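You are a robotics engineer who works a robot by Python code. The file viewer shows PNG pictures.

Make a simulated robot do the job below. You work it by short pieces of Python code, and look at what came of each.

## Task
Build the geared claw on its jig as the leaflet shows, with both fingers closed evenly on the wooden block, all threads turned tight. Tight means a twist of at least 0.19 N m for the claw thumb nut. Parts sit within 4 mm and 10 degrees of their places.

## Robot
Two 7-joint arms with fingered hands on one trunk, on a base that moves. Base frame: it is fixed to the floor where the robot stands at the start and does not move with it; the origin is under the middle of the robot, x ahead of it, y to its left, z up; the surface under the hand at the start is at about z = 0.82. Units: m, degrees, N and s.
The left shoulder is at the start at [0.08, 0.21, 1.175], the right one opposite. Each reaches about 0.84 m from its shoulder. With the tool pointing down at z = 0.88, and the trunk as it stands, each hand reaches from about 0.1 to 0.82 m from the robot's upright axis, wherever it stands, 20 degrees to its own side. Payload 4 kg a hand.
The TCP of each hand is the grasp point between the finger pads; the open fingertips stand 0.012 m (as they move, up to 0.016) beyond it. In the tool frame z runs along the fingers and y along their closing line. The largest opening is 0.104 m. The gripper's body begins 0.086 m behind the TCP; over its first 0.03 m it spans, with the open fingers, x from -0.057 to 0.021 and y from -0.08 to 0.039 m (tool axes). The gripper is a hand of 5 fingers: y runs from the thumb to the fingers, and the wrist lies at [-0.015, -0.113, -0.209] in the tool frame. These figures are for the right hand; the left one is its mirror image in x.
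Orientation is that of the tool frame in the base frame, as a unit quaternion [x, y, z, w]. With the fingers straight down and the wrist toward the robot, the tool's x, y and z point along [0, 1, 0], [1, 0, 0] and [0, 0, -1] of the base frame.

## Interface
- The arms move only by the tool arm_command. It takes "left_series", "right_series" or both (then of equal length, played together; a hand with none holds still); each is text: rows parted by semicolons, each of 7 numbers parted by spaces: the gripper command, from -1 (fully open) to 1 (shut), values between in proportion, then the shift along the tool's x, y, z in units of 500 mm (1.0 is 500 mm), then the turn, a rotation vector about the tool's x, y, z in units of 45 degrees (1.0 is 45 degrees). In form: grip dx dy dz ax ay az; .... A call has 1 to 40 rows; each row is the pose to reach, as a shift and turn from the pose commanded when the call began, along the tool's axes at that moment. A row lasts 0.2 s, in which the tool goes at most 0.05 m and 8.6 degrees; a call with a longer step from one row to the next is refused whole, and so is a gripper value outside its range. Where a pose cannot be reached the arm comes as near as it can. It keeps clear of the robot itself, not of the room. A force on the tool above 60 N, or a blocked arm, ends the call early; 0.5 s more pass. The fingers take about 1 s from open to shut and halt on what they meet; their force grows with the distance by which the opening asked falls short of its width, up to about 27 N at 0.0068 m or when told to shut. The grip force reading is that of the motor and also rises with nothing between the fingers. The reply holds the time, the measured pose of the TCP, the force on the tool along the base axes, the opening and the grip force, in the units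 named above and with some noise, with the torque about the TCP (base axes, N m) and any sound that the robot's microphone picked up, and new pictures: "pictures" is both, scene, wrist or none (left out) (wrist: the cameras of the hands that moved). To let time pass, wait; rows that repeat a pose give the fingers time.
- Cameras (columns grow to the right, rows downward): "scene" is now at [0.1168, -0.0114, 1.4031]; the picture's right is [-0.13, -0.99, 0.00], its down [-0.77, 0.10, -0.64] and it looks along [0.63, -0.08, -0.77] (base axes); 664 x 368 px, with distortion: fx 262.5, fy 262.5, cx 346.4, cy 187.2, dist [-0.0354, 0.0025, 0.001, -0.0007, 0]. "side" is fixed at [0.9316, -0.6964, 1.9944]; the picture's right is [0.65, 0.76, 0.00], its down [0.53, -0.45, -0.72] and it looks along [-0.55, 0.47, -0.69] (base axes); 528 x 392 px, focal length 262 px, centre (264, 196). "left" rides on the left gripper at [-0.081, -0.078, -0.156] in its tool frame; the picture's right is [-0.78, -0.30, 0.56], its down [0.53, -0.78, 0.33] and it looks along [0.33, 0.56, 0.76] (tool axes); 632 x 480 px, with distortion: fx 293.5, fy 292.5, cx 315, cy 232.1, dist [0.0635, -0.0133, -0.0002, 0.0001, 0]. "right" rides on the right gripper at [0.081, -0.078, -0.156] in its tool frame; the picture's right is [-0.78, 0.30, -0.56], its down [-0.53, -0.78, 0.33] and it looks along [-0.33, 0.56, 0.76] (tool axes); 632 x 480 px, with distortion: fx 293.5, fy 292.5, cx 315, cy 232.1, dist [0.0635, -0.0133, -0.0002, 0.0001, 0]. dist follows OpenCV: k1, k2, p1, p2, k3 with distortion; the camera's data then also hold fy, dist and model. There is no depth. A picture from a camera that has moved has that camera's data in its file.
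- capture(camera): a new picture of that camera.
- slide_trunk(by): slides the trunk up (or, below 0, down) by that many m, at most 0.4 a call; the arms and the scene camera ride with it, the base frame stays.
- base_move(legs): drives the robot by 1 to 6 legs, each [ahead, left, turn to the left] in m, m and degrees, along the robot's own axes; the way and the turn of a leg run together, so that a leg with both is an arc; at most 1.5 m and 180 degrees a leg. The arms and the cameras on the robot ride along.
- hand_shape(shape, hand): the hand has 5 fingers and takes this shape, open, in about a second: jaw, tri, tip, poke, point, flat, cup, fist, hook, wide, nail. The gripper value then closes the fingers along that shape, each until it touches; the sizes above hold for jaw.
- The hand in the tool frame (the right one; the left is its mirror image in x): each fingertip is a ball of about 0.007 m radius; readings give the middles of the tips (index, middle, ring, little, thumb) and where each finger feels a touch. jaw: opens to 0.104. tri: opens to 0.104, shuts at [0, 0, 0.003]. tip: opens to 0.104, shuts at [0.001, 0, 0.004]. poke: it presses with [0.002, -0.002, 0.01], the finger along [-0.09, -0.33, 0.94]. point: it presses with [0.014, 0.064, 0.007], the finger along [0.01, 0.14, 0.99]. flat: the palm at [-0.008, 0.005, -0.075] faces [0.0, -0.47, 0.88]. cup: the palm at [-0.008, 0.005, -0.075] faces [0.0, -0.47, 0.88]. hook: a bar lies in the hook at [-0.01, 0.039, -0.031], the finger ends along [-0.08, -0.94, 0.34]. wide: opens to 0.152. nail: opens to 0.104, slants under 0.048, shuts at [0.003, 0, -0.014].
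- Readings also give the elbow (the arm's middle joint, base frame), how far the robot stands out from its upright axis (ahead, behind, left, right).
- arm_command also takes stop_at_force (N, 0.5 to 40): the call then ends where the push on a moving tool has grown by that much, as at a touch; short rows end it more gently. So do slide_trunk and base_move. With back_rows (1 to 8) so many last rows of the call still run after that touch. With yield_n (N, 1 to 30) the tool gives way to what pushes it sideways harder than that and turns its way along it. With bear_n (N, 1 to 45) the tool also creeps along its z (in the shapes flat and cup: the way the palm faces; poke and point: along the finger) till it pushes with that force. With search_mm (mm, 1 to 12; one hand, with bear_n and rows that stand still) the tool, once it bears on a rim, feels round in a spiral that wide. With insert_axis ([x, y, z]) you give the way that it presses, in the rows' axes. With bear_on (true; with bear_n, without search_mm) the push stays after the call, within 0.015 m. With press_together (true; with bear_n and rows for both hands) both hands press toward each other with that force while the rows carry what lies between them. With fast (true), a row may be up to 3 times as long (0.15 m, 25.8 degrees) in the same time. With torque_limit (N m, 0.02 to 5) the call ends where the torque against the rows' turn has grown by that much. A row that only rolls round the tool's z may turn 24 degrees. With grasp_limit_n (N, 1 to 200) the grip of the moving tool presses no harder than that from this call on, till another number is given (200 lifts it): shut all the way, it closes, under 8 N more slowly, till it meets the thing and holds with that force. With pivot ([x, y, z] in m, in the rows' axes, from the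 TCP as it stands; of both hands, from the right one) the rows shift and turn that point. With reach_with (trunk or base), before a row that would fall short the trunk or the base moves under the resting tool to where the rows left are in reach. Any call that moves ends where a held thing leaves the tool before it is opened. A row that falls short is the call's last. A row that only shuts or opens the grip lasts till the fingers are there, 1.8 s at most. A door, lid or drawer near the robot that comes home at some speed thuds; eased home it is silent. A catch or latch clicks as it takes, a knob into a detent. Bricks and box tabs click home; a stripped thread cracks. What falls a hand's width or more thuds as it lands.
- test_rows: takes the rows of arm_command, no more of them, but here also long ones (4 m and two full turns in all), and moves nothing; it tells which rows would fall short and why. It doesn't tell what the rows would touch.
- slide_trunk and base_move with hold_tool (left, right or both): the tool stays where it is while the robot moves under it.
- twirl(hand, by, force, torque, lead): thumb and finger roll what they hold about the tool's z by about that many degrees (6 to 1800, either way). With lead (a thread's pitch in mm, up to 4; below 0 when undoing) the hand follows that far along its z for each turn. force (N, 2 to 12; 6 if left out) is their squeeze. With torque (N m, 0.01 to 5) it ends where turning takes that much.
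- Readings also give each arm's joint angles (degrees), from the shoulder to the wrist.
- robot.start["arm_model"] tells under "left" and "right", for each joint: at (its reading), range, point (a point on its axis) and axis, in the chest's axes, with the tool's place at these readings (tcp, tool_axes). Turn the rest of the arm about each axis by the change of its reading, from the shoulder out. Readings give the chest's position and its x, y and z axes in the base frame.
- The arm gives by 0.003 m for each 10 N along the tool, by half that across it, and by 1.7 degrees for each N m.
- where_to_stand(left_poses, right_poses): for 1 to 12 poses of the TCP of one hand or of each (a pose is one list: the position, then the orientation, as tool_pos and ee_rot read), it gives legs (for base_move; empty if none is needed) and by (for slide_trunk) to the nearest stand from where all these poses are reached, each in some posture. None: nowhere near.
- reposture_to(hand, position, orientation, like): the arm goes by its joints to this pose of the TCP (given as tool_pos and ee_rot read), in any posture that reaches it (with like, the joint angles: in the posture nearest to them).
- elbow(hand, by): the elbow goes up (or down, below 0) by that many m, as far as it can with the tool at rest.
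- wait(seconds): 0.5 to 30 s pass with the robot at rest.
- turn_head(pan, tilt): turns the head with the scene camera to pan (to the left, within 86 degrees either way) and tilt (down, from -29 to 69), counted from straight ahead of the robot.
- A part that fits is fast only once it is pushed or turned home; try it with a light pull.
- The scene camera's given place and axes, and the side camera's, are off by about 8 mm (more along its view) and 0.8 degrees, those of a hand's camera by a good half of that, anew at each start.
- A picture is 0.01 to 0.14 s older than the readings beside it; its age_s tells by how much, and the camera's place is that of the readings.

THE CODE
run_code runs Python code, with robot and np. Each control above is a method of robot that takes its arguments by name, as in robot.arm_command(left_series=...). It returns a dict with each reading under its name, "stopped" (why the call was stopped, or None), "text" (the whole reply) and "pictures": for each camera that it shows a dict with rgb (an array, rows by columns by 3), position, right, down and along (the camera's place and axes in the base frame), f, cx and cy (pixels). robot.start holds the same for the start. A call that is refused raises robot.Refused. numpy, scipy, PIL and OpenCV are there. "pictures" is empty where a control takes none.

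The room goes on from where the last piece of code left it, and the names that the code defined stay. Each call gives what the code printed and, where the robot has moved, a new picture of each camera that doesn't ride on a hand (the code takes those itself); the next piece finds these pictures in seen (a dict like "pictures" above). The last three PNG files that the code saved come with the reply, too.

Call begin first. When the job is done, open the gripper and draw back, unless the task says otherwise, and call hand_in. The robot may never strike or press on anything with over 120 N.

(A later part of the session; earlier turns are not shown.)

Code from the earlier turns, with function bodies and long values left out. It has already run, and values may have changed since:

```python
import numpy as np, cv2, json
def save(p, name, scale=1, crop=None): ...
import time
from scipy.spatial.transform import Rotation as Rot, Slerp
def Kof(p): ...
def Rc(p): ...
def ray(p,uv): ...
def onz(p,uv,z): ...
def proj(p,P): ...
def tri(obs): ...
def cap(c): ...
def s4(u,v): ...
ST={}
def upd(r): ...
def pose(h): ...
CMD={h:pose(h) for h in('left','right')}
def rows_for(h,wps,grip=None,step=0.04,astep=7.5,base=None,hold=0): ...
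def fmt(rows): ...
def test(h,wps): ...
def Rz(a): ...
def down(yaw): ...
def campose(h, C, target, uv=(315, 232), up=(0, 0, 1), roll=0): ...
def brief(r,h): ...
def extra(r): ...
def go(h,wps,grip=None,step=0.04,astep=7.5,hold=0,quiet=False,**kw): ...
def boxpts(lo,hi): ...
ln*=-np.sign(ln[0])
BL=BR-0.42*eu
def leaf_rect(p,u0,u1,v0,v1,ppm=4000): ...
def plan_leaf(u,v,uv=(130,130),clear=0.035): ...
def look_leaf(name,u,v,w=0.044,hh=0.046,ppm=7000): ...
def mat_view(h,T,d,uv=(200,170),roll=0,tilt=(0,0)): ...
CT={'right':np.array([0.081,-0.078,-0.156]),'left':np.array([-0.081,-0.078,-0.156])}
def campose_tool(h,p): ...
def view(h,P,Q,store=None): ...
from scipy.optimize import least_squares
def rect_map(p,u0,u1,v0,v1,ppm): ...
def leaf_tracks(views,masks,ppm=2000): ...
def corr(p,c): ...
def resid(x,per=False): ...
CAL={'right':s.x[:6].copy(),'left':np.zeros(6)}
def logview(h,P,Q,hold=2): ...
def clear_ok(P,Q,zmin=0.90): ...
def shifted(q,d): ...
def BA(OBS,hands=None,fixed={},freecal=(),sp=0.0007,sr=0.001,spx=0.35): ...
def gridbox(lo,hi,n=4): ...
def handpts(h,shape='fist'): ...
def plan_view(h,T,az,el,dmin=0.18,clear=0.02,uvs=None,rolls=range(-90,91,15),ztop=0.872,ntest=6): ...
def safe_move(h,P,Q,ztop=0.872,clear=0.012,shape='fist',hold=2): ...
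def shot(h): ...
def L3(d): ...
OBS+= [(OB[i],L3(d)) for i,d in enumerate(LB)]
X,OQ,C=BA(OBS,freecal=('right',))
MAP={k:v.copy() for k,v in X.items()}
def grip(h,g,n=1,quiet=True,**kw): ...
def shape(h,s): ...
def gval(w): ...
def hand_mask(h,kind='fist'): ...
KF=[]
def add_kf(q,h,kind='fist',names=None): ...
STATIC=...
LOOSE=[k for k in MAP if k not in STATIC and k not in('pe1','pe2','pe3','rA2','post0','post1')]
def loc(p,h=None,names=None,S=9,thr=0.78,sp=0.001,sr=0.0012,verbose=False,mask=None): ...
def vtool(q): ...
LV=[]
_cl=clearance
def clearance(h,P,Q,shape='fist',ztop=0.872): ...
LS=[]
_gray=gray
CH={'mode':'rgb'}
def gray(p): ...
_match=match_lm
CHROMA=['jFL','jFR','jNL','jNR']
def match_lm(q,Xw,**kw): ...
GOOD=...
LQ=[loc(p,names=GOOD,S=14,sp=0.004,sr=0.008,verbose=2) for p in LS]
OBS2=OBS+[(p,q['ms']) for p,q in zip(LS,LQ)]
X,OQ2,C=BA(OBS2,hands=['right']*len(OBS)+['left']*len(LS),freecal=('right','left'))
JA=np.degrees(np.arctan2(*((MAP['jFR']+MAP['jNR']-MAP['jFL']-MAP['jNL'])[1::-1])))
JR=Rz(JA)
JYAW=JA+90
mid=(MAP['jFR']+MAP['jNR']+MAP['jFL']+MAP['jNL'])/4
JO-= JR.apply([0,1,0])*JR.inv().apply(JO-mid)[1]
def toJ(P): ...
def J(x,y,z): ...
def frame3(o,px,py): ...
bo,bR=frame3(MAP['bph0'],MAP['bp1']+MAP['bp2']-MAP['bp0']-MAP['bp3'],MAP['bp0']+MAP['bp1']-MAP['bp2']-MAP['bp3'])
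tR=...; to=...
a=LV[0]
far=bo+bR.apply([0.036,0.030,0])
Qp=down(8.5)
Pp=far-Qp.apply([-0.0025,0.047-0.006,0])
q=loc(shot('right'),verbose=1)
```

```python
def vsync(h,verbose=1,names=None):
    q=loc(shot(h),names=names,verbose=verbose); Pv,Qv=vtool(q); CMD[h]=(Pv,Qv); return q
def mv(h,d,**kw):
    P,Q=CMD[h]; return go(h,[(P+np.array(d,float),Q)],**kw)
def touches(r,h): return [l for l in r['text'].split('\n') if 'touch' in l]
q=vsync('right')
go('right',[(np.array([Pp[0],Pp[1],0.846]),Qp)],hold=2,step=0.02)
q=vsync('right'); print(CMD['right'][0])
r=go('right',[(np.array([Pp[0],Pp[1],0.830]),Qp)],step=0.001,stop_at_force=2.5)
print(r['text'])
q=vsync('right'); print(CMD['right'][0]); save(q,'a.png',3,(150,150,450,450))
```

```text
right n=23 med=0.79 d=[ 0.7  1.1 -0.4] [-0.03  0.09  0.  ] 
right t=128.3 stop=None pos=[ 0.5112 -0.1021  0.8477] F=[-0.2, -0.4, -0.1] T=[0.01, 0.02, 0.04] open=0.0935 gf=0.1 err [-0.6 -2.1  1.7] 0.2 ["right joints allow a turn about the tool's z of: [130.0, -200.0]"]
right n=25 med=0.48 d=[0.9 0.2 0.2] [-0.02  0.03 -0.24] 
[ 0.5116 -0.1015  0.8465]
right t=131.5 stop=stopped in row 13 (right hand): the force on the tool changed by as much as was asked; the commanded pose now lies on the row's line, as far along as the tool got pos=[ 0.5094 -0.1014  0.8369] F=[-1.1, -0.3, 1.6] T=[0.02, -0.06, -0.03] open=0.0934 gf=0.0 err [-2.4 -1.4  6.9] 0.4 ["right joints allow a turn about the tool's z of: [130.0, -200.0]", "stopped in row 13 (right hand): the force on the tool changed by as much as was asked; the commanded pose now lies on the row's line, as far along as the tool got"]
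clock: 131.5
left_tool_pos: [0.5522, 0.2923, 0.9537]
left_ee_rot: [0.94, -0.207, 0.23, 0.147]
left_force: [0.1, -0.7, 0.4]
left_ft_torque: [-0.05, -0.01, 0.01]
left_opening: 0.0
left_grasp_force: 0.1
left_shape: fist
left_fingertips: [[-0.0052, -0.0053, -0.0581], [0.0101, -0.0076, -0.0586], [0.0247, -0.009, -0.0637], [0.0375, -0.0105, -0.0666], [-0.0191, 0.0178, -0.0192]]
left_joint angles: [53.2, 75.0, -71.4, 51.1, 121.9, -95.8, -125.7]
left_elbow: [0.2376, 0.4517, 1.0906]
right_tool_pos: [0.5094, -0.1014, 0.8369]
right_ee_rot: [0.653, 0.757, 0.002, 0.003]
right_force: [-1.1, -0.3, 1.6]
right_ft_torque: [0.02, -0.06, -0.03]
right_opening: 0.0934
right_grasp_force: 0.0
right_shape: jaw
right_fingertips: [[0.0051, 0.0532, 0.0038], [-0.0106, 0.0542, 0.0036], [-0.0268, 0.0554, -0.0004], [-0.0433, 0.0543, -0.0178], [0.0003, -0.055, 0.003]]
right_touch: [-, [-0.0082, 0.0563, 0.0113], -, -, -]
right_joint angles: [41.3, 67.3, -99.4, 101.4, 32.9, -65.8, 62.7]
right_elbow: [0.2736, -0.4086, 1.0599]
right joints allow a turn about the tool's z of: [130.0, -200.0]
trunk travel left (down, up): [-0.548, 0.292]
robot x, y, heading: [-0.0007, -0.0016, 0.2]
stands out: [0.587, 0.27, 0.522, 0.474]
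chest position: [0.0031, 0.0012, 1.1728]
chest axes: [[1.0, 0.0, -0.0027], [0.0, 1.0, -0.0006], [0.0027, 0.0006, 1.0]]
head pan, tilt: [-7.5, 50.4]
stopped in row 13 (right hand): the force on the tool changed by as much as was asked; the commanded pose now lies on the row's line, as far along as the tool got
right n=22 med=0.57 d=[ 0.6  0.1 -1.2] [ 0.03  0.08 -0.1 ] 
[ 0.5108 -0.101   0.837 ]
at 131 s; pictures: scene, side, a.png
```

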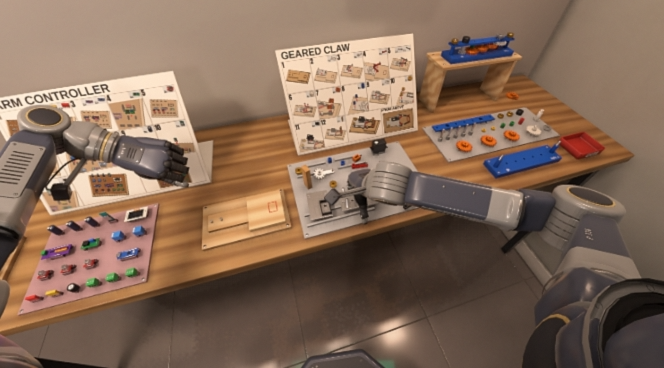

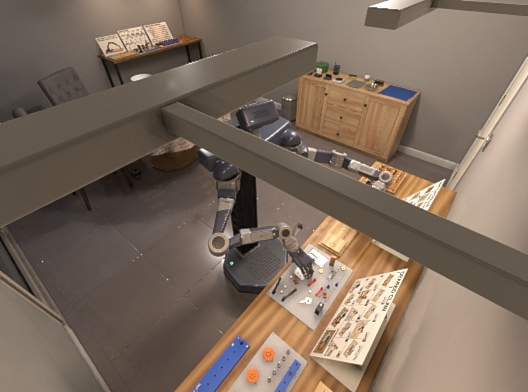

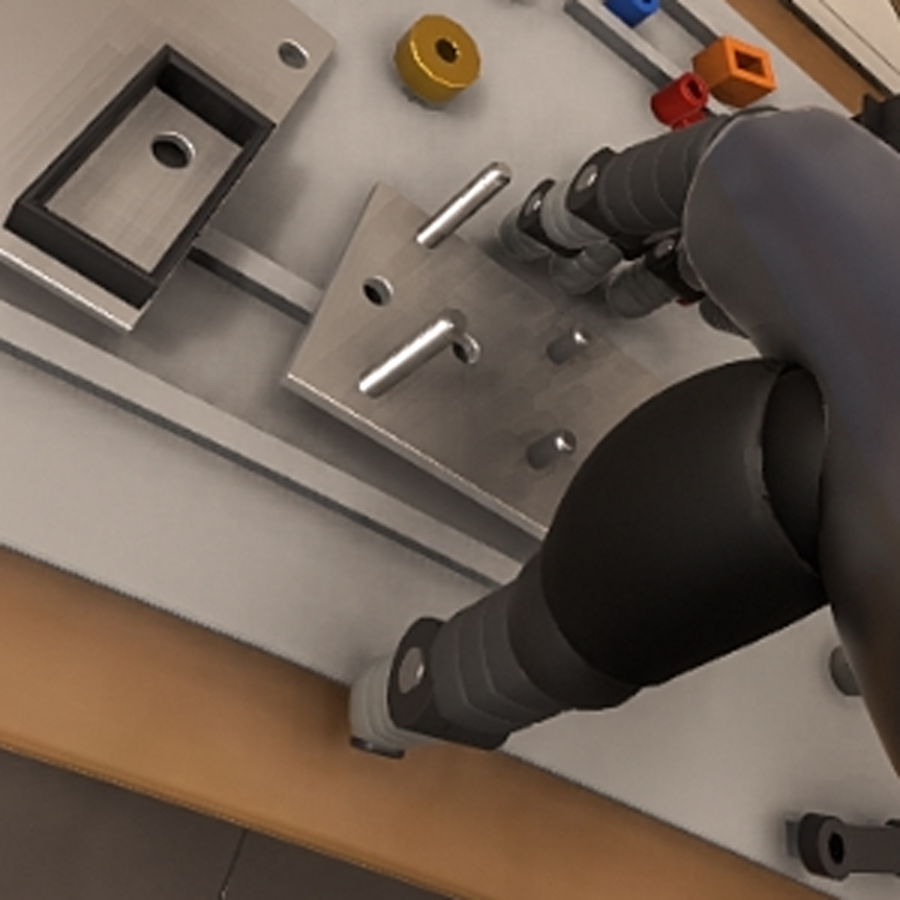

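```python
print(np.round(np.array(ST['right_fingertips'])*1000,1))
mv('right',[0,0,0.0015],hold=1)
yv=Qp.apply([0,1,0])
r=mv('right',-0.017*yv,step=0.001,stop_at_force=5)
print(touches(r,'right'))
q=vsync('right',names=STATIC+['nut1','tph0','tph1','tph2','sp1','sp2','g1h']); print(CMD['right'][0]); save(q,'a.png',3,(150,150,450,450))
```

```text
[[  5.1  53.2   3.8]
 [-10.6  54.2   3.6]
 [-26.8  55.4  -0.4]
 [-43.3  54.3 -17.8]
 [  0.3 -55.    3. ]]
right t=132.0 stop=None pos=[ 0.5118 -0.1016  0.8394] F=[-0.1, 0.1, 0.1] T=[0.0, 0.0, -0.01] open=0.0938 gf=0.1 err [ 1.  -0.6  0.9] 0.5 ["right joints allow a turn about the tool's z of: [130.0, -200.0]"]
right t=135.7 stop=None pos=[ 0.4947 -0.1024  0.8402] F=[0.6, 0.5, 0.8] T=[0.01, -0.09, 0.0] open=0.093 gf=0.1 err [0.7 1.2 1.7] 0.4 ["right joints allow a turn about the tool's z of: [130.0, -200.0]"]
['right_touch: [[0.006, 0.0534, 0.0099], [-0.0109, 0.0542, 0.0106], -, -, -]']
right n=7 med=1.01 d=[-0.3 -0.   1.2] [ 0.07  0.07 -0.13] 
[ 0.494  -0.1034  0.8408]
at 136 s; pictures: scene, side, a.png
```

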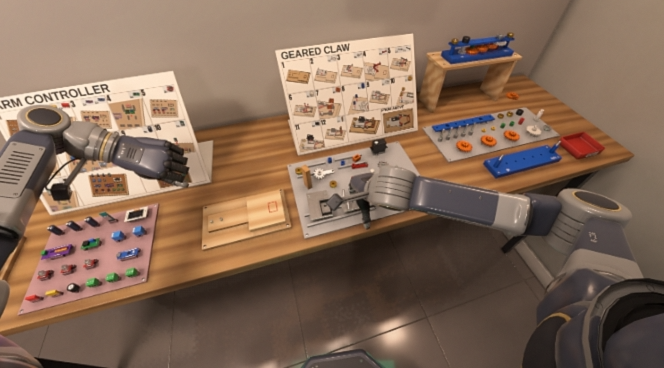

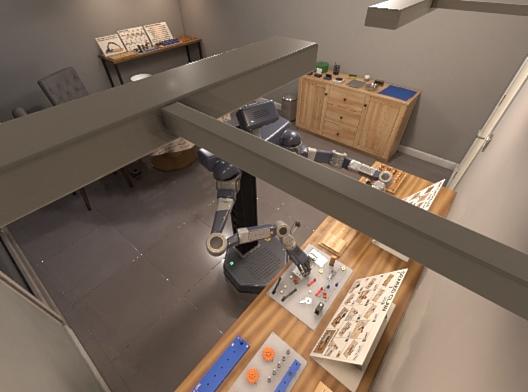

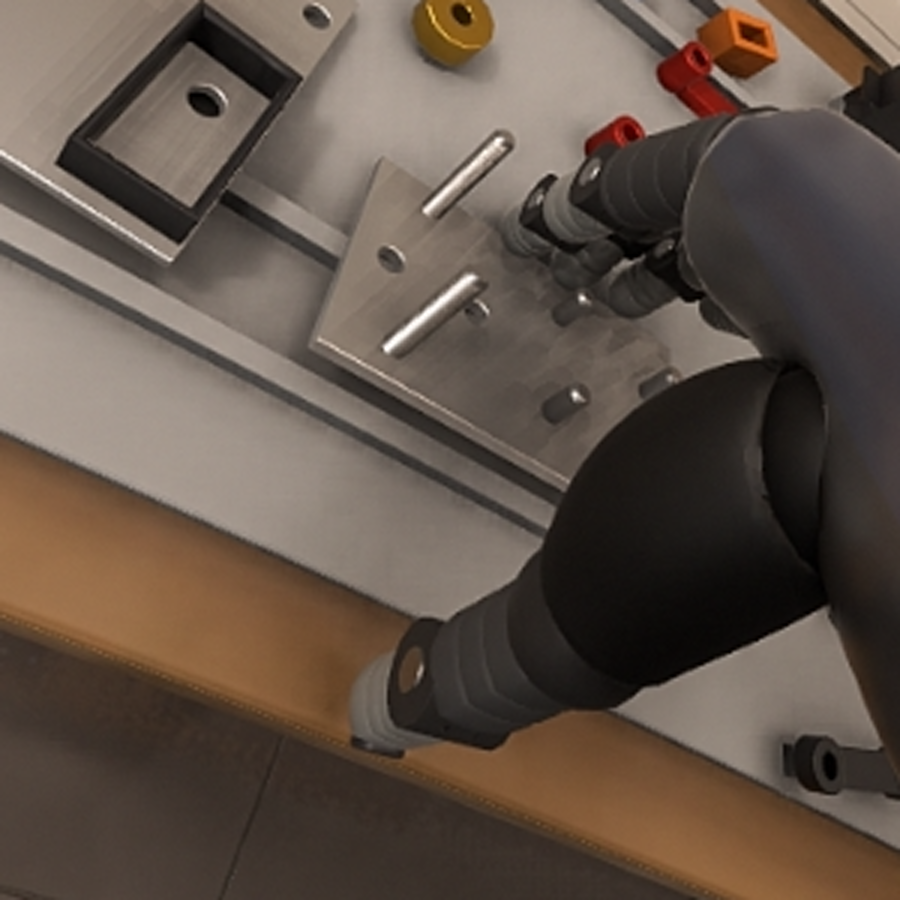

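```python
mv('right',0.013*yv+[0,0,0.002],step=0.003,hold=1)
# leaflet landmarks
kv=[k for k in KF]
X0,obs=leaf_tracks(kv,[k['mask'] for k in kv])
LEAF=[]; PL=[]
for i in range(len(X0)):
    o=[(kv[j],uv) for a,j,uv in obs if a==i]
    if len(o)>=4:
        Xn,e=tri(o)
        if np.abs(e).max()<0.7: PL.append(Xn)
PL=np.array(PL); c=PL.mean(0); n=np.linalg.svd(PL-c)[2][2]; n*=-np.sign(n[0]); print(len(PL),n,np.std((PL-c)@n)*1000)
LN=n; PL=PL-np.outer((PL-c)@n,n)
for Xn in PL[np.argsort(PL[:,2])]:
    if all(np.linalg.norm(Xn-MAP[k])>0.04 for k in LEAF):
        k='L%d'%len(LEAF); LEAF.append(k); MAP[k]=Xn
print(len(LEAF))
_onz=onz
PLN={'n':None}
def onz(p,uv,z):
    if PLN['n'] is None: return _onz(p,uv,z)
    v=ray(p,uv); o=np.array(p['position']); t=((PLN['X']-o)@PLN['n'])/(v@PLN['n']); return o+v*t[:,None]
def match_lm(q,Xw,**kw):
    try:
        if any(Xw is MAP[n] for n in CHROMA): CH['mode']='c'; kw=dict(kw,H=10,maxang=65)
        elif any(Xw is MAP[n] for n in LEAF): PLN.update(n=LN,X=Xw)
        return _match(q,Xw,**kw)
    finally: CH['mode']='rgb'; PLN['n']=None
for k in ['rA0','rA1','rA3','jp0','jp1','pe0']: STATIC.remove(k)
STATIC+=LEAF
for k in ['bp0','bp1','bp2','bp3','bph0','bph1','gp0','gp1','lp0','lp1']: LOOSE.remove(k)
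for k in ['cr1','cr2','cr3','cr0','g1p','g2p','l1p','l2p','tp1','tp2','bk0','bk1','bk2','bk3']: LOOSE.remove(k)
t0=time.time(); q=vsync('right',verbose=2); print(time.time()-t0,CMD['right'][0]); save(q,'a.png',3,(150,150,450,450))
```

```text
right t=136.9 stop=None pos=[ 0.5066 -0.1017  0.8399] F=[0.3, 0.5, 0.6] T=[-0.03, -0.01, -0.02] open=0.0926 gf=0.0 err [-0.3 -0.2 -2.9] 0.1 ["right joints allow a turn about the tool's z of: [130.0, -200.0]"]
117 [-0.853  -0.152   0.4993] 0.23165283883753182
22
right n=33 med=0.27 d=[1.5 0.7 0.8] [ 0.07 -0.01 -0.09] {'L1': 0.0, 'L2': 0.1, 'L3': 0.2, 'L4': 0.2, 'L5': 0.3, 'L6': 0.1, 'L7': 0.2, 'L8': 0.4, 'L9': 0.2, 'L10': 0.2, 'L11': 0.2, 'L12': 0.6, 'L13': 0.2, 'L14': 0.2, 'L16': 0.2, 'L17': 0.3, 'L18': 0.4, 'L19': 0.9, 'f2b': 0.3, 'l2h': 0.1, 'nut1': 0.2, 'pB0': 0.3, 'pB1': 0.8, 'pB2': 0.5, 'pB3': 0.4, 'sp1': 0.5, 'sp2': 0.2, 'sv_d': 1.0, 'sv_dot': 0.9, 'tp0': 0.6, 'tp3': 1.0, 'tph1': 0.4, 'tph2': 0.4}
2.4984872341156006 [ 0.5068 -0.1014  0.84  ]
at 137 s; pictures: scene, side, a.png
```

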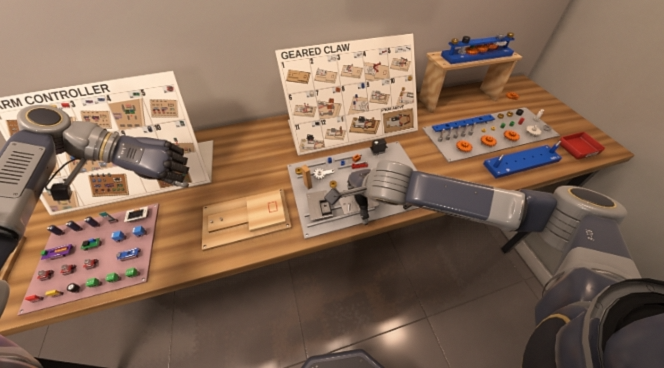

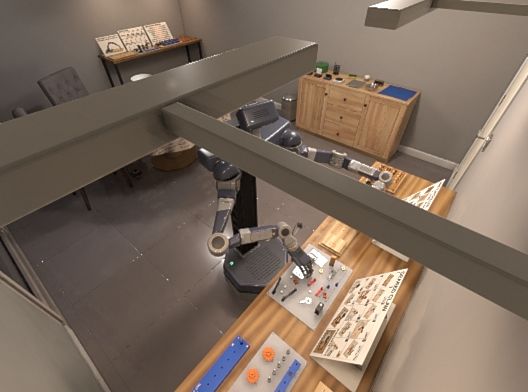

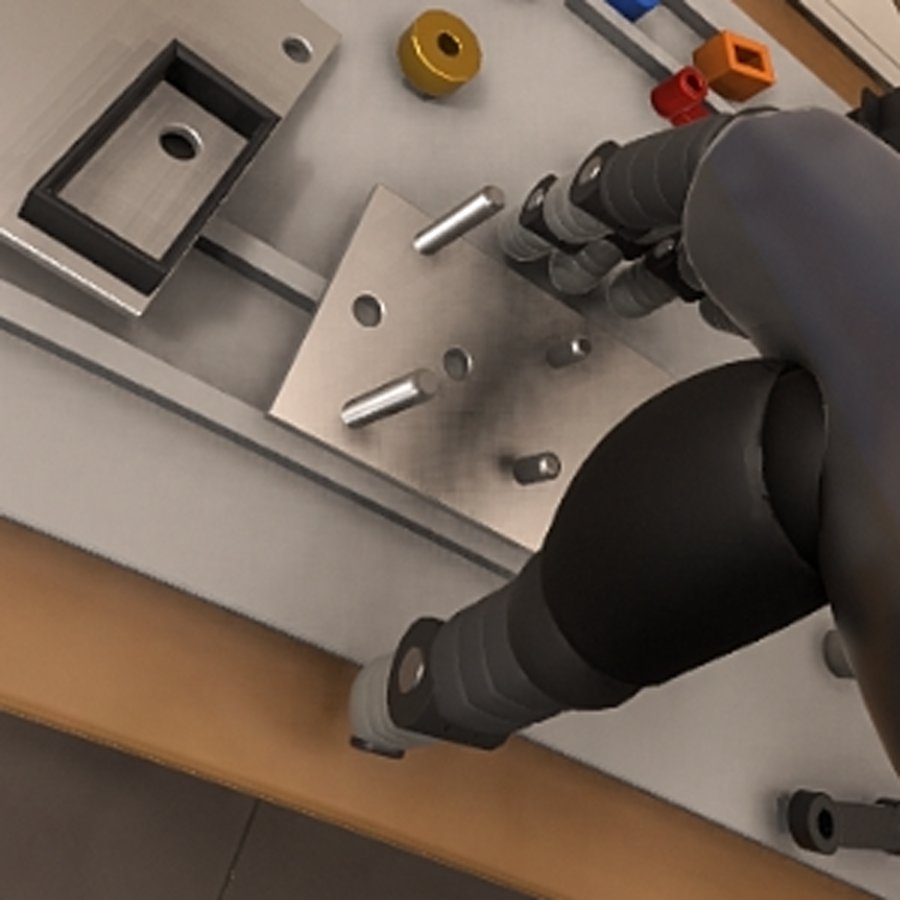

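```python
BP=dict(bp0=(-9.7,29.7,0),bp1=(88,29.7,0),bp2=(88,-29.7,0),bp3=(-9.7,-29.7,0),h0=(0,0,0),h1=(24,0,0),post0=(6,22,29.3),post1=(6,-22,29.3),gp0=(48,15,10.3),gp1=(48,-15,10.3),lp0=(78,8,10.3),lp1=(78,-8,10.3))
def px(d,org=(0,0),s=3): return {k:(np.array(v)+0.5)/s-0.5+np.array(org) for k,v in d.items()}
def fit(model,obs,o0,R0,sz=None,st=None,verbose=True):
    def f(x):
        R=Rot.from_rotvec(x[3:])*R0; e=[]
        for q,d in obs:
            e.append(((proj(q,o0+x[:3]+R.apply(np.array([model[k] for k in d],float)/1000))-np.array(list(d.values())))/0.35).ravel())
        e.append(x[:3]/[0.05,0.05,sz or 0.05]); e.append(x[3:]/[np.radians(st or 60),np.radians(st or 60),1])
        return np.concatenate(e)
    s=least_squares(f,np.zeros(6),loss='soft_l1',f_scale=2,x_scale=1e-3)
    o=o0+s.x[:3]; R=Rot.from_rotvec(s.x[3:])*R0
    if verbose:
        sd=np.sqrt(np.diag(np.linalg.inv(s.jac.T@s.jac)))
        print('fit',np.round(o*1000,1),'ypr',np.round(R.as_euler('ZYX',degrees=True),1),'sd',np.round(sd[:3]*1000,1),np.round(np.degrees(sd[3:]),1),'res',np.round(np.hypot(*(s.fun[:-6].reshape(-1,2).T))*0.35,1))
    return o,R
bo,bR=fit(BP,[(q,px(dict(bp0=(378,184),bp3=(269,416),h0=(368,310),h1=(456,363),post0=(493,199),post1=(426,383),gp0=(582,347),gp1=(549,465)),(150,150)))],bo,bR)
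for k in ('bp0','bp1','bp2','bp3'): print(k,bo+bR.apply(np.array(BP[k])/1000), toJ(bo+bR.apply(np.array(BP[k])/1000)))
for k in ('rA0','rA1','rA2','rA3','rB0','rB3'): print(k,toJ(MAP[k]))
```

```text
fit [511.  -65.7 837.2] ypr [-80.   -0.1  -0.3] sd [0.3 0.2 0.5] [0.3 0.3 0.2] res [0.1 0.5 0.5 0.3 0.5 0.3 0.5 0.2]
bp0 [ 0.5385 -0.051   0.837 ] [324.6688 -13.2514  -4.6765]
bp1 [ 0.5554 -0.1472  0.8372] [422.3675 -12.767   -4.5115]
bp2 [ 0.4969 -0.1575  0.8375] [422.6615 -72.1655  -4.2247]
bp3 [ 0.48   -0.0613  0.8373] [324.9628 -72.65    -4.3896]
rA0 [226.9177 -70.8033  -8.1095]
rA1 [408.4112 -71.2107  -8.8411]
rA2 [408.3581 -76.3598  -9.4327]
rA3 [226.967  -76.8936  -7.3098]
rB0 [226.7363 -39.4646 -10.2104]
rB3 [226.6927 -45.5614  -9.3106]
at 137 s; pictures: none, as the robot has not moved
```

```python
Qj=down(JYAW)
P=CMD['right'][0]; print(toJ(P))
t=toJ(P)
# finger pad is ~46.5 mm from the TCP
tgt=J(t[0],-13-13-46.5,0); tgt[2]=0.8392
go('right',[(np.r_[P[:2],0.8392],Qj)],hold=1)
r=go('right',[(tgt,Qj)],step=0.0015,stop_at_force=5)
print(touches(r,'right'))
q=vsync('right'); print(CMD['right'][0],toJ(CMD['right'][0])); save(q,'a.png',3,(150,150,450,450))
```

```text
[369.037  -52.9997  -1.6599]
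right t=137.5 stop=None pos=[ 0.5065 -0.102   0.8396] F=[0.4, -0.7, 0.8] T=[0.01, 0.01, -0.01] open=0.0926 gf=0.2 err [-0.3 -0.6  0.4] 0.5 ["right joints allow a turn about the tool's z of: [130.0, -200.0]"]
right t=140.6 stop=None pos=[ 0.4882 -0.1048  0.8404] F=[0.0, 0.9, 0.0] T=[-0.02, -0.02, 0.01] open=0.0926 gf=0.0 err [ 0.6 -0.1  1.2] 0.4 ["right joints allow a turn about the tool's z of: [120.0, -200.0]"]
[]
right n=33 med=0.37 d=[-0.5  0.6  0.7] [-0.01  0.02 -0.02] 
[ 0.4883 -0.1051  0.8385] [369.507  -71.8947  -3.1688]
at 141 s; pictures: scene, side, a.png
```

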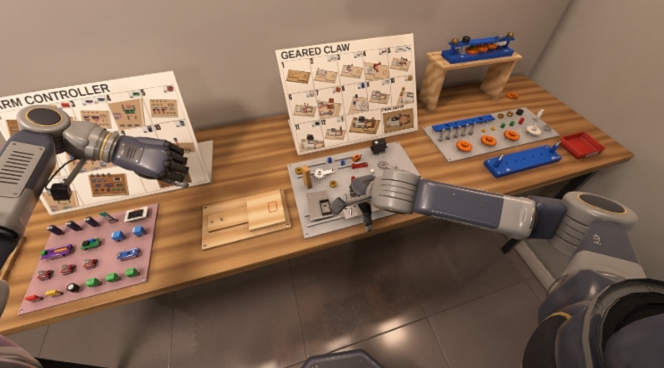

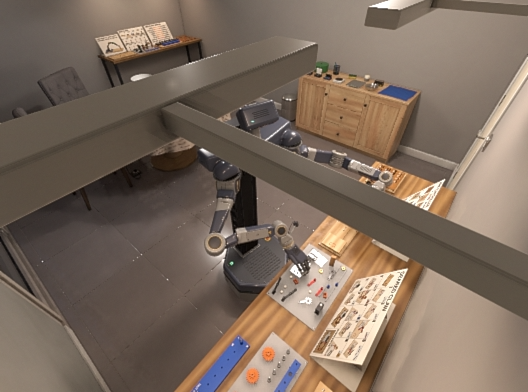

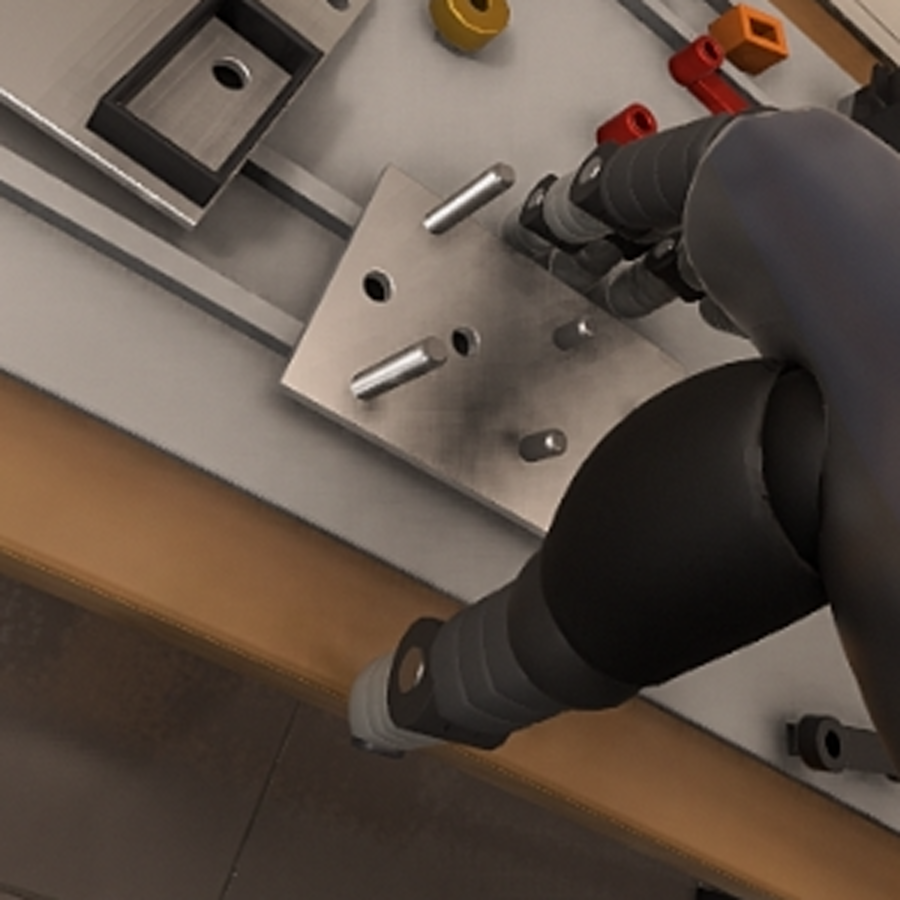

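```python
bo,bR=fit(BP,[(q,px(dict(bp0=(388,165),bp3=(280,383),h0=(377,286),h1=(465,341),post0=(503,176),post1=(434,351),gp0=(586,327),gp1=(555,441)),(150,150)))],bo,bR,sz=0.0003,st=0.3)
def servo(h,P,Q,tol=0.0006,n=4,step=0.02,names=None,quiet=False,axes=(1,1,1)):
    for i in range(n):
        go(h,[(P,Q)],hold=2,step=step,quiet=True)
        q=vsync(h,verbose=0,names=names); e=CMD[h][0]-P
        if not quiet: print('  servo',np.round(e*1000,1),np.round(np.degrees((CMD[h][1]*Q.inv()).as_rotvec()),2),q['info'])
        if np.abs(e*axes).max()<tol: break
    return q
yawp=bR.as_euler('ZYX',degrees=True)[0]+90
Pg=bo+bR.apply([0.021,0,0]); Pg[2]=0.8386
go('right',[(CMD['right'][0]+0.012*yv,CMD['right'][1])],quiet=True)
q=servo('right',Pg,down(yawp))
grip('right',gval(0.068),2,quiet=False)
r=grip('right',1,3,quiet=False,grasp_limit_n=20); print(touches(r,'right'),np.round(np.array(r['right_fingertips'])*1000,1))
q=vsync('right'); print(CMD['right'][0]); save(q,'a.png',3,(150,150,450,450))
```

```text
fit [497.2 -67.6 836.9] ypr [-79.8  -0.   -0.3] sd [0.2 0.1 0.3] [0.2 0.2 0.2] res [0.5 0.1 0.3 0.4 0.5 0.1 0.3 0.2]
  servo [-0.5  1.4 -0.5] [0.09 0.06 0.1 ] n=31 med=0.41 d=[ 0.6  0.5 -0.5] [-0.02  0.05  0.05]
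  servo [ 0.5 -1.  -0. ] [ 0.19 -0.    0.19] n=30 med=0.36 d=[ 0.5  1.7 -0.9] [-0.03  0.05  0.  ]
  servo [ 0.6 -0.8 -0.3] [-0.34  0.12 -0.34] n=29 med=0.33 d=[ 0.4  1.1 -0.4] [-0.06 -0.02 -0.07]
  servo [-0.4  0.2  0.2] [ 0.03 -0.42  0.22] n=31 med=0.24 d=[-0.2  0.   0.1] [-0.01  0.   -0.01]
t=145.4 stop=None pos=[ 0.4997 -0.0874  0.839 ] F=[0.7, 0.2, -0.1] T=[0.01, -0.01, 0.01] open=0.0689 gf=0.0 ["right joints allow a turn about the tool's z of: [130.0, -200.0]"]
t=146.9 stop=None pos=[ 0.4998 -0.0874  0.839 ] F=[0.0, -0.6, -0.8] T=[0.01, 0.0, 0.01] open=0.052 gf=20.1 ["right joints allow a turn about the tool's z of: [130.0, -200.0]"]
['right_touch: [[0.0063, 0.0302, 0.0039], [-0.0112, 0.029, 0.0042], [-0.0282, 0.0293, 0.003], -, [0.0004, -0.0299, 0.003]]'] [[  5.1  34.2   3.6]
 [-10.8  33.3   4. ]
 [-28.   33.2   0. ]
 [-44.1  41.3 -12.5]
 [  0.2 -34.8   3.2]]
right n=31 med=0.37 d=[-0.2  0.   0.2] [-0.01  0.03 -0.02] 
[ 0.5005 -0.088   0.8388]
at 147 s; pictures: scene, side, a.png
```

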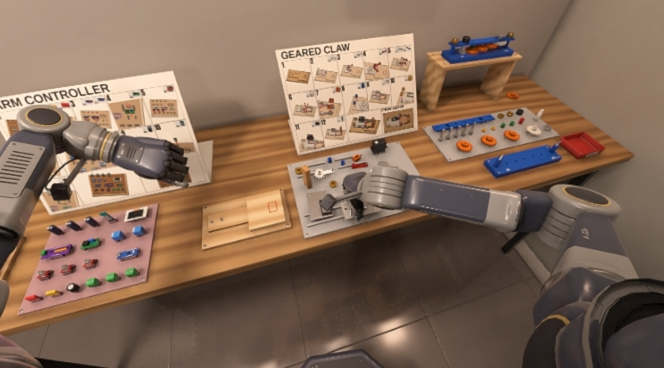

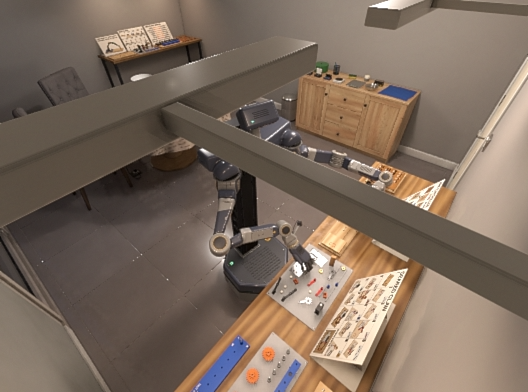

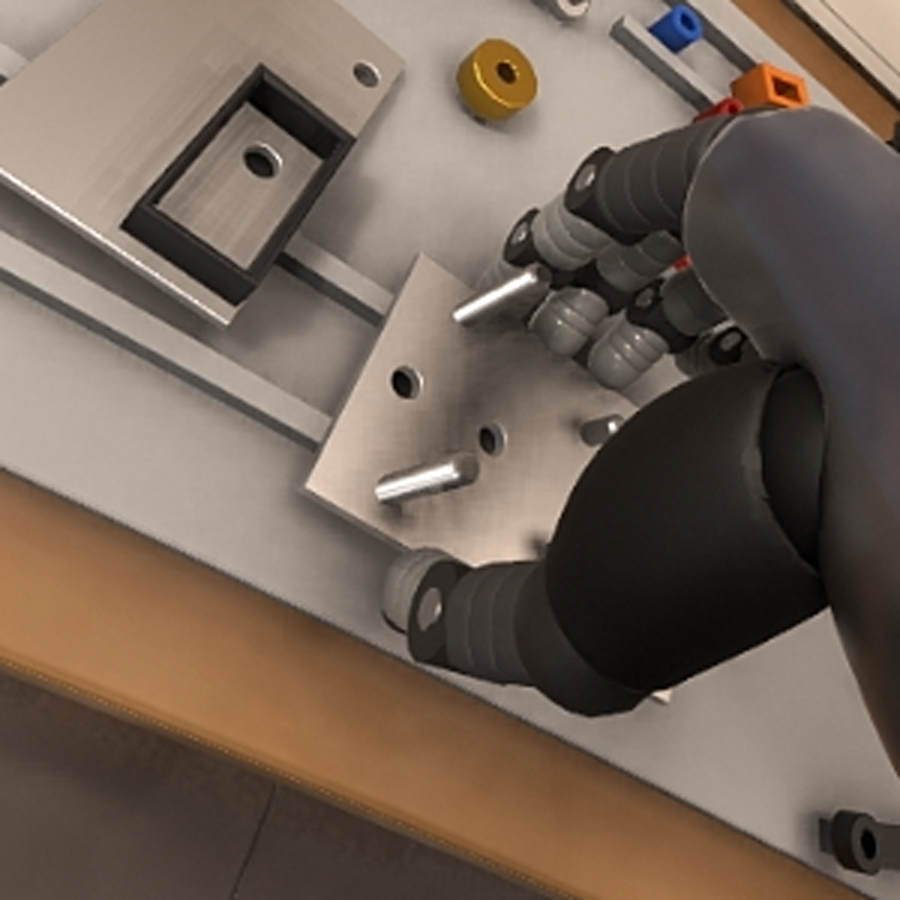

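```python
r=mv('right',[0,0,0.012],step=0.003,hold=2); print(r['right_mean force'],touches(r,'right'))
r=mv('right',[0,0,0.04],step=0.01,hold=2)
Pt=J(21,0,0); Pt[2]=0.872
# observer pose for the left camera
cands=[]
def obs_plan(T,az,el,d,uvs=((470,150),(480,240),(430,330),(400,110)),rolls=range(-120,121,15),clear=0.015,keep=None,ntest=8,ztop=0.86):
    T=np.array(T,float)
    dirn=np.array([np.cos(np.radians(el))*np.cos(np.radians(az)),np.cos(np.radians(el))*np.sin(np.radians(az)),np.sin(np.radians(el))])
    c=[]
    for uv in uvs:
        for roll in rolls:
            P,Q=campose('left',T+dirn*d,T,uv,roll=roll)
            cl=clearance('left',P,Q,ztop=ztop)
            W=P+Q.apply(handpts('left')); dm=np.linalg.norm(W[:,None]-keep[None],axis=2).min()
            if cl>clear: c.append((-min(dm,0.09)+0.0002*np.degrees((Q*CMD['left'][1].inv()).magnitude()),dm,cl,uv,roll,P,Q))
    c.sort(key=lambda a:a[0]); out=[]
    for a in c[:ntest]:
        if test('left',[a[5:7]]).startswith('every'): out.append(a[1:])
    return out
keep=np.vstack([P+Qj.apply(handpts('right','open')) for P in (J(21,0,0),J(21,0,50))])
for az,el,d in [(100,25,0.22),(110,30,0.22),(130,25,0.22),(80,25,0.22)]:
    o=obs_plan(J(12,0,5),az,el,d,keep=keep)
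    print(az,el,[(round(a[0],3),round(a[1],3),a[2],a[3],a[4]) for a in o[:2]])
```

```text
right t=148.2 stop=None pos=[ 0.4996 -0.0885  0.8526] F=[0.4, -0.2, -0.9] T=[0.0, -0.02, -0.01] open=0.0516 gf=19.8 err [-0.9 -0.5  1.8] 0.1 ["right joints allow a turn about the tool's z of: [130.0, -200.0]"]
[0.27, 0.08, -0.62] ['right_touch: [[0.0054, 0.0292, 0.0044], [-0.0114, 0.0298, 0.0045], [-0.0278, 0.0291, 0.0069], -, [0.0005, -0.0305, 0.0028]]']
right t=149.7 stop=None pos=[ 0.4982 -0.0862  0.8927] F=[-1.0, -0.3, -0.2] T=[0.0, 0.02, 0.02] open=0.0511 gf=20.5 err [-2.3  1.8  1.9] 0.2 ["right joints allow a turn about the tool's z of: [130.0, -200.0]"]
100 25 [(np.float64(0.017), np.float64(0.038), (470, 150), 75, array([0.5891, 0.3085, 0.9302])), (np.float64(0.019), np.float64(0.016), (480, 240), 45, array([0.5794, 0.3032, 0.9113]))]
110 30 [(np.float64(0.021), np.float64(0.02), (400, 110), 75, array([0.5877, 0.3389, 0.8956])), (np.float64(0.022), np.float64(0.022), (480, 240), 45, array([0.5726, 0.3111, 0.9136]))]
130 25 [(np.float64(0.027), np.float64(0.016), (480, 240), 45, array([0.5468, 0.3375, 0.9113])), (np.float64(0.019), np.float64(0.038), (470, 150), 75, array([0.5525, 0.347 , 0.9302]))]
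80 25 [(np.float64(0.008), np.float64(0.044), (470, 150), 90, array([0.5798, 0.2685, 0.9511])), (np.float64(0.006), np.float64(0.036), (400, 110), 90, array([0.6054, 0.2778, 0.9169]))]
at 150 s; pictures: scene, side
```

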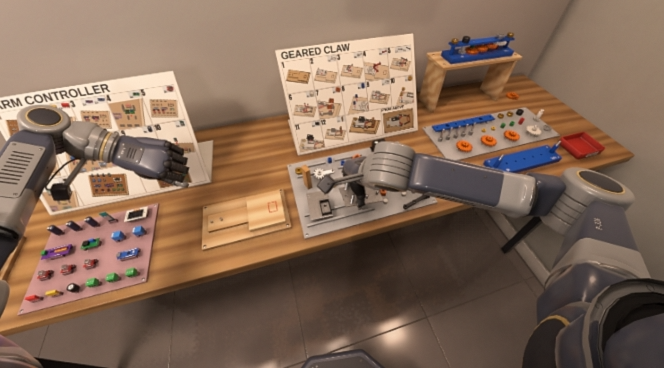

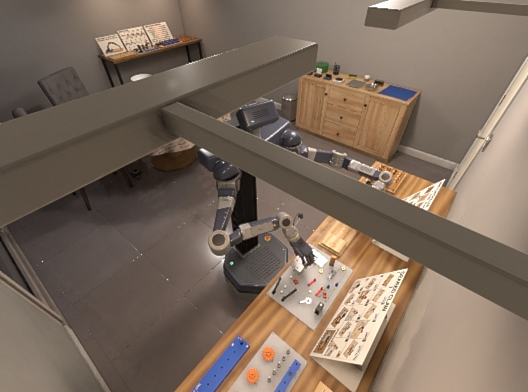

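```python
for az,el,d in [(100,20,0.27),(115,20,0.26),(135,20,0.25),(160,15,0.24),(90,25,0.28)]:
    o=obs_plan(J(12,0,5),az,el,d,keep=keep,uvs=((520,120),(540,240),(480,380),(420,80)),ztop=0.855)
    print(az,el,[(round(float(a[0]),3),round(float(a[1]),3),a[2],a[3],a[4]) for a in o[:3]])
```

```text
100 20 [(0.07, 0.019, (520, 120), 60, array([0.6056, 0.3885, 0.9327])), (0.065, 0.025, (420, 80), 75, array([0.6023, 0.3872, 0.9122])), (0.059, 0.045, (520, 120), 75, array([0.5921, 0.3752, 0.9623]))]
115 20 [(0.08, 0.023, (540, 240), 30, array([0.5653, 0.3905, 0.915 ])), (0.072, 0.036, (520, 120), 60, array([0.5726, 0.4032, 0.9293])), (0.068, 0.037, (540, 240), 45, array([0.5581, 0.3763, 0.942 ]))]
135 20 [(0.07, 0.02, (540, 240), 30, array([0.5231, 0.3986, 0.9115])), (0.042, 0.033, (540, 240), 45, array([0.5212, 0.3829, 0.9386])), (0.035, 0.033, (520, 120), 60, array([0.5256, 0.413 , 0.9258]))]
160 15 [(0.008, 0.023, (480, 380), 120, array([0.415 , 0.1996, 0.9184])), (0.014, 0.015, (540, 240), 75, array([0.464 , 0.3342, 0.9711])), (0.005, 0.021, (480, 380), 105, array([0.4256, 0.2137, 0.9378]))]
90 25 [(0.043, 0.049, (420, 80), 90, array([0.6124, 0.3571, 0.9539])), (0.039, 0.074, (520, 120), 90, array([0.5875, 0.3447, 0.9985])), (0.041, 0.078, (520, 120), 105, array([0.5582, 0.3365, 1.0161]))]
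at 150 s; pictures: scene, side
```

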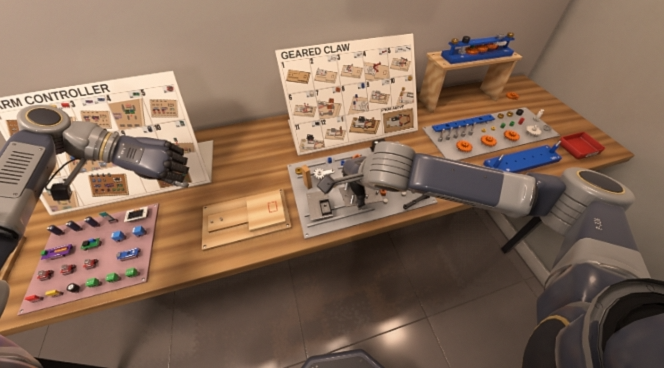

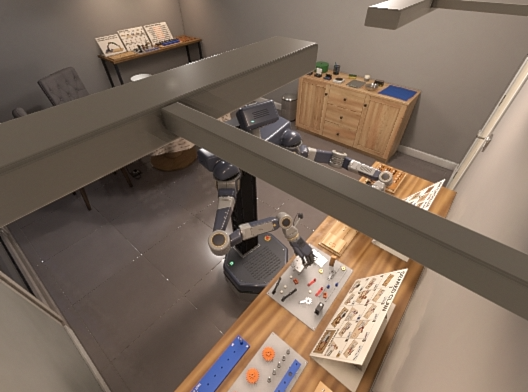

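```python
def obs_pose(T,az=115,el=21,d=0.26,uv=(520,120),roll=60):
    dirn=np.array([np.cos(np.radians(el))*np.cos(np.radians(az)),np.cos(np.radians(el))*np.sin(np.radians(az)),np.sin(np.radians(el))])
    return campose('left',np.array(T)+dirn*d,T,uv,roll=roll)
P,Q=obs_pose(J(12,0,5)); print(P,P+Q.apply([0.015,-0.113,-0.209]),P+Q.apply(CT['left']))
safe_move('left',P,Q,ztop=0.86); print(ST['left_elbow'],ST['left_joint angles'])
P0=CMD['right'][0]
go('right',[(np.r_[Pt[:2],P0[2]],Qj),(np.r_[Pt[:2],0.868],Qj)],step=0.025,hold=2)
qr=vsync('right',verbose=2); ql=loc(shot('left'),verbose=2)
save(qr,'a.png',3,(100,130,420,420)); save(ql,'b.png',2)
```

```text
[0.5732 0.4018 0.931 ] [0.4235 0.5727 1.0021] [0.397  0.4782 0.9421]
[0.1449, 0.4479, 1.0013] [70.5, 56.7, -62.3, 50.8, 130.6, -76.8, -121.1]
right t=156.1 stop=None pos=[0.5012 0.2519 0.8701] F=[-0.3, 0.1, -0.4] T=[0.05, 0.03, -0.01] open=0.0511 gf=20.1 err [0.7 1.3 2.1] 0.3 ["right joints allow a turn about the tool's z of: [30.0, -100.0]"]
right n=13 med=0.29 d=[ 0.9  0.5 -0.8] [ 0.03 -0.05  0.06] {'jFL': 0.4, 'jNL': 0.1, 'jNR': 0.5, 'pl3': 0.2, 'rr2': 0.0, 'rr3': 0.0, 'rB0': 0.3, 'rB3': 0.2, 'jcFL': 0.3, 'jcNL': 0.8, 'L10': 0.3, 'L12': 0.5, 'L15': 0.3}
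left n=3 med=0.11 d=[ 0.1 -0.8  0.4] [0.   0.01 0.01] {'jFL': 0.1, 'L15': 0.2, 'L21': 0.1}
at 156 s; pictures: scene, side, a.png, b.png
```

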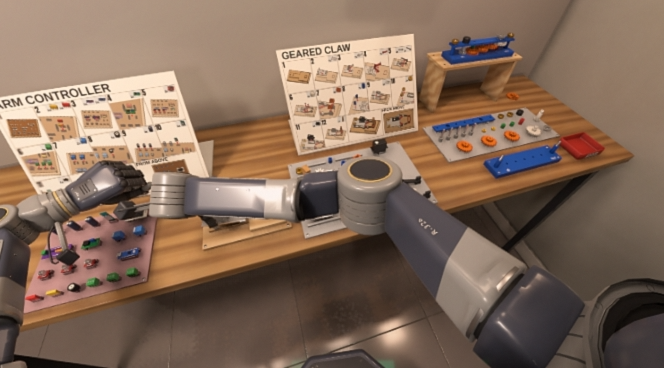

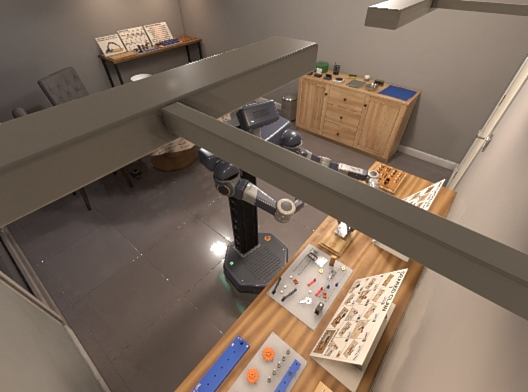

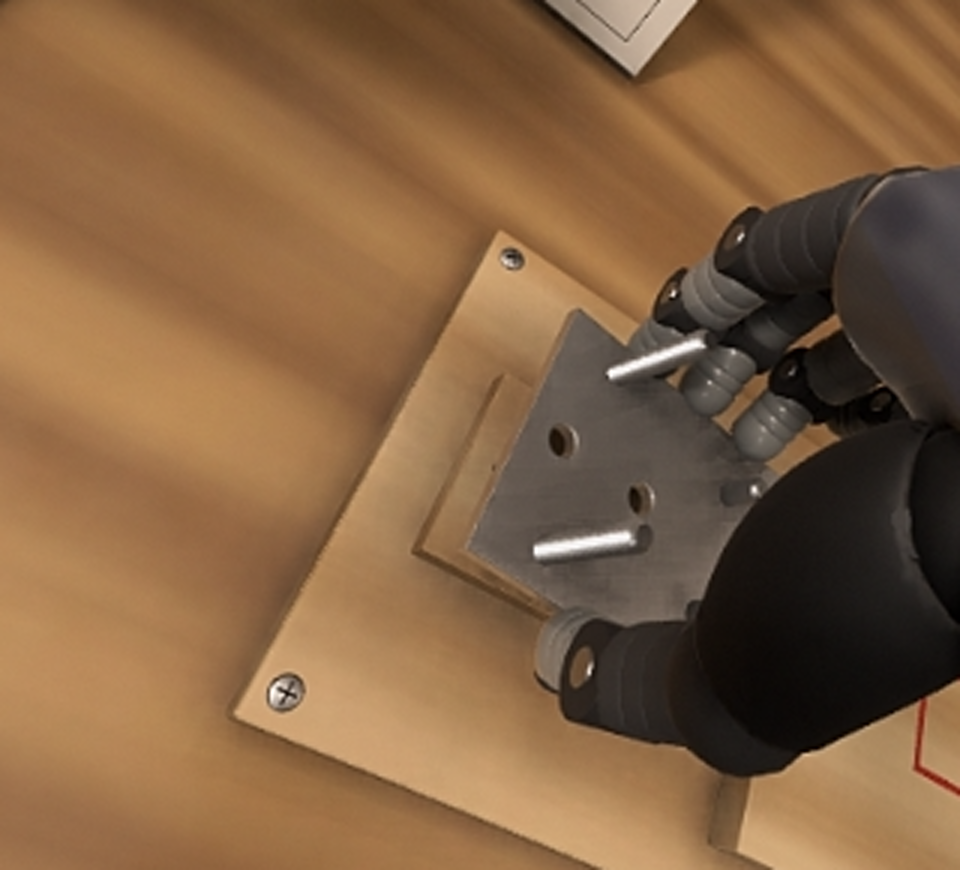

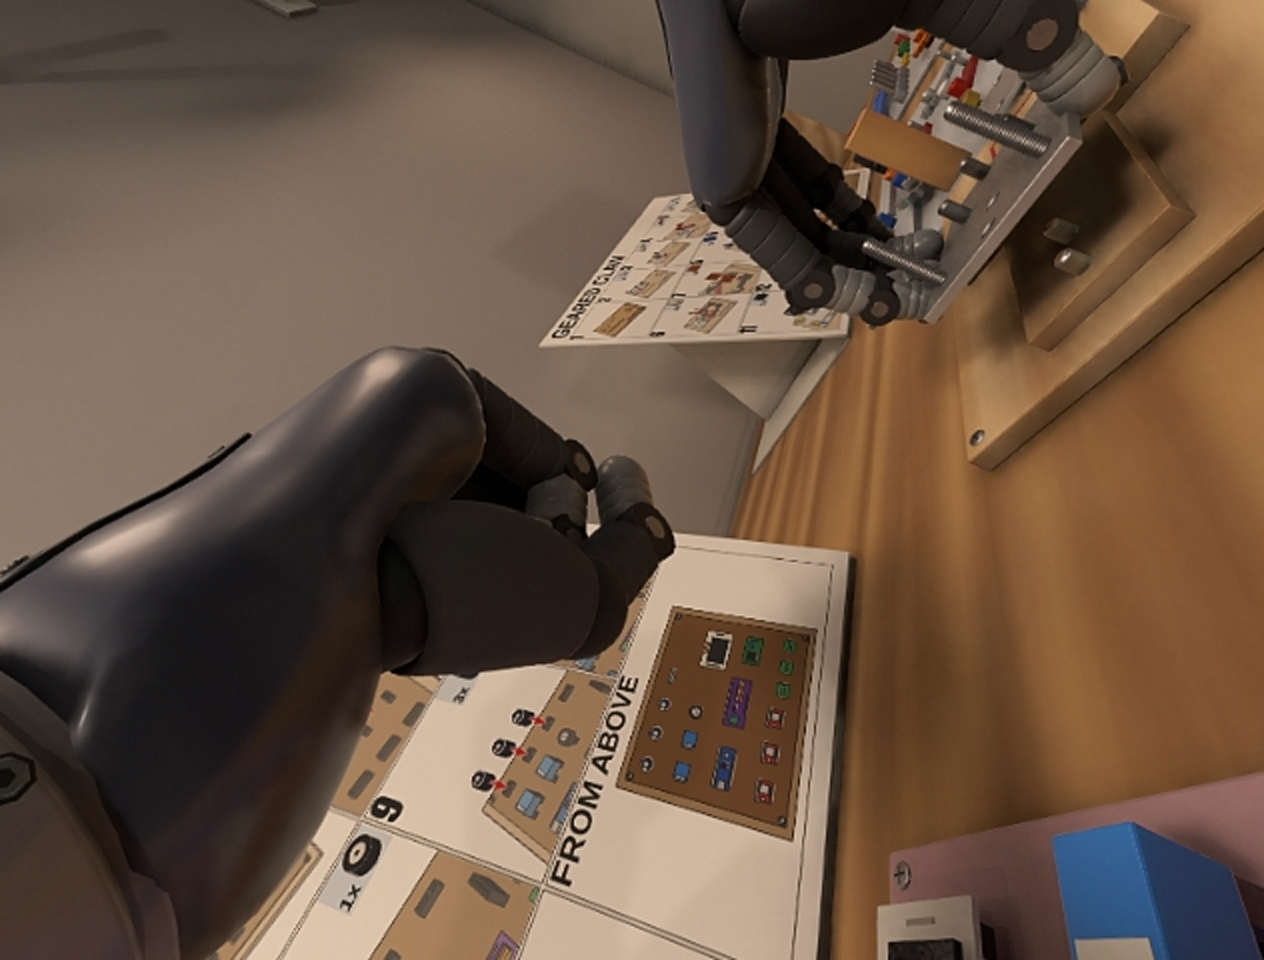

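```python
def vcam(q,T,fov=0.10,size=600,up=(0,0,1)):
    T=np.array(T,float); a=T-q['position']; d=np.linalg.norm(a); a/=d
    if abs(a[2])>0.97: up=JR.apply([0,1,0])
    r=np.cross(a,up); r/=np.linalg.norm(r); dn=np.cross(a,r)
    v=dict(position=np.array(q['position']),right=r,down=dn,along=a,f=size*d/fov,cx=size/2,cy=size/2)
    gx,gy=np.meshgrid(np.arange(size),np.arange(size))
    W=v['position']+((gx.ravel()-size/2)/v['f'])[:,None]*r+((gy.ravel()-size/2)/v['f'])[:,None]*dn+a
    m=proj(q,W).astype(np.float32).reshape(size,size,2)
    v['rgb']=cv2.remap(q['rgb'],m[...,0],m[...,1],cv2.INTER_LANCZOS4); return v
def draw(v,pts=None,lines=None,col=(0,255,0),gamma=1.0,lab=False):
    im=v['rgb'].copy() if isinstance(v,dict) else v
    if gamma!=1: im=(255*(im/255.)**gamma).astype(np.uint8)
    im=np.ascontiguousarray(im)
    for L in (lines or []):
        uv=proj(v,np.array(L)); cv2.polylines(im,[np.round(uv*16).astype(np.int32)],False,col,1,cv2.LINE_AA,4)
    for k,Pw in (pts or {}).items():
        u,w=proj(v,np.array(Pw)); cv2.circle(im,(int(round(u*16)),int(round(w*16))),32,col,-1,cv2.LINE_AA,4)
        if lab: cv2.putText(im,str(k),(int(u)+5,int(w)-5),0,0.45,col,1,cv2.LINE_AA)
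    return im
def circ(o,R,c,r,n=32):
    t=np.linspace(0,2*np.pi,n+1); return o+R.apply((np.array(c,float)+np.c_[r*np.cos(t),r*np.sin(t),0*t])/1000)
def mp(o,R,model): return {k:o+R.apply(np.array(v,float)/1000) for k,v in model.items()}
T=J(20,0,20)
vr=vcam(qr,T,0.11,700); vl=vcam(ql,T,0.11,700)
save(np.hstack([draw(vr,gamma=0.8),draw(vl,{k:MAP[k] for k in('jp0','jp1','pe0','jFL','pl0','pl3')},gamma=0.8)]),'a.png')
print(touches(upd(robot.wait(seconds=0.5)),'right'))
```

```text
['right_touch: [[0.0061, 0.0294, 0.0043], [-0.0105, 0.0301, 0.0047], [-0.0272, 0.0289, 0.0084], -, [0.0012, -0.0301, 0.0033]]']
at 157 s; pictures: scene, side, a.png
```

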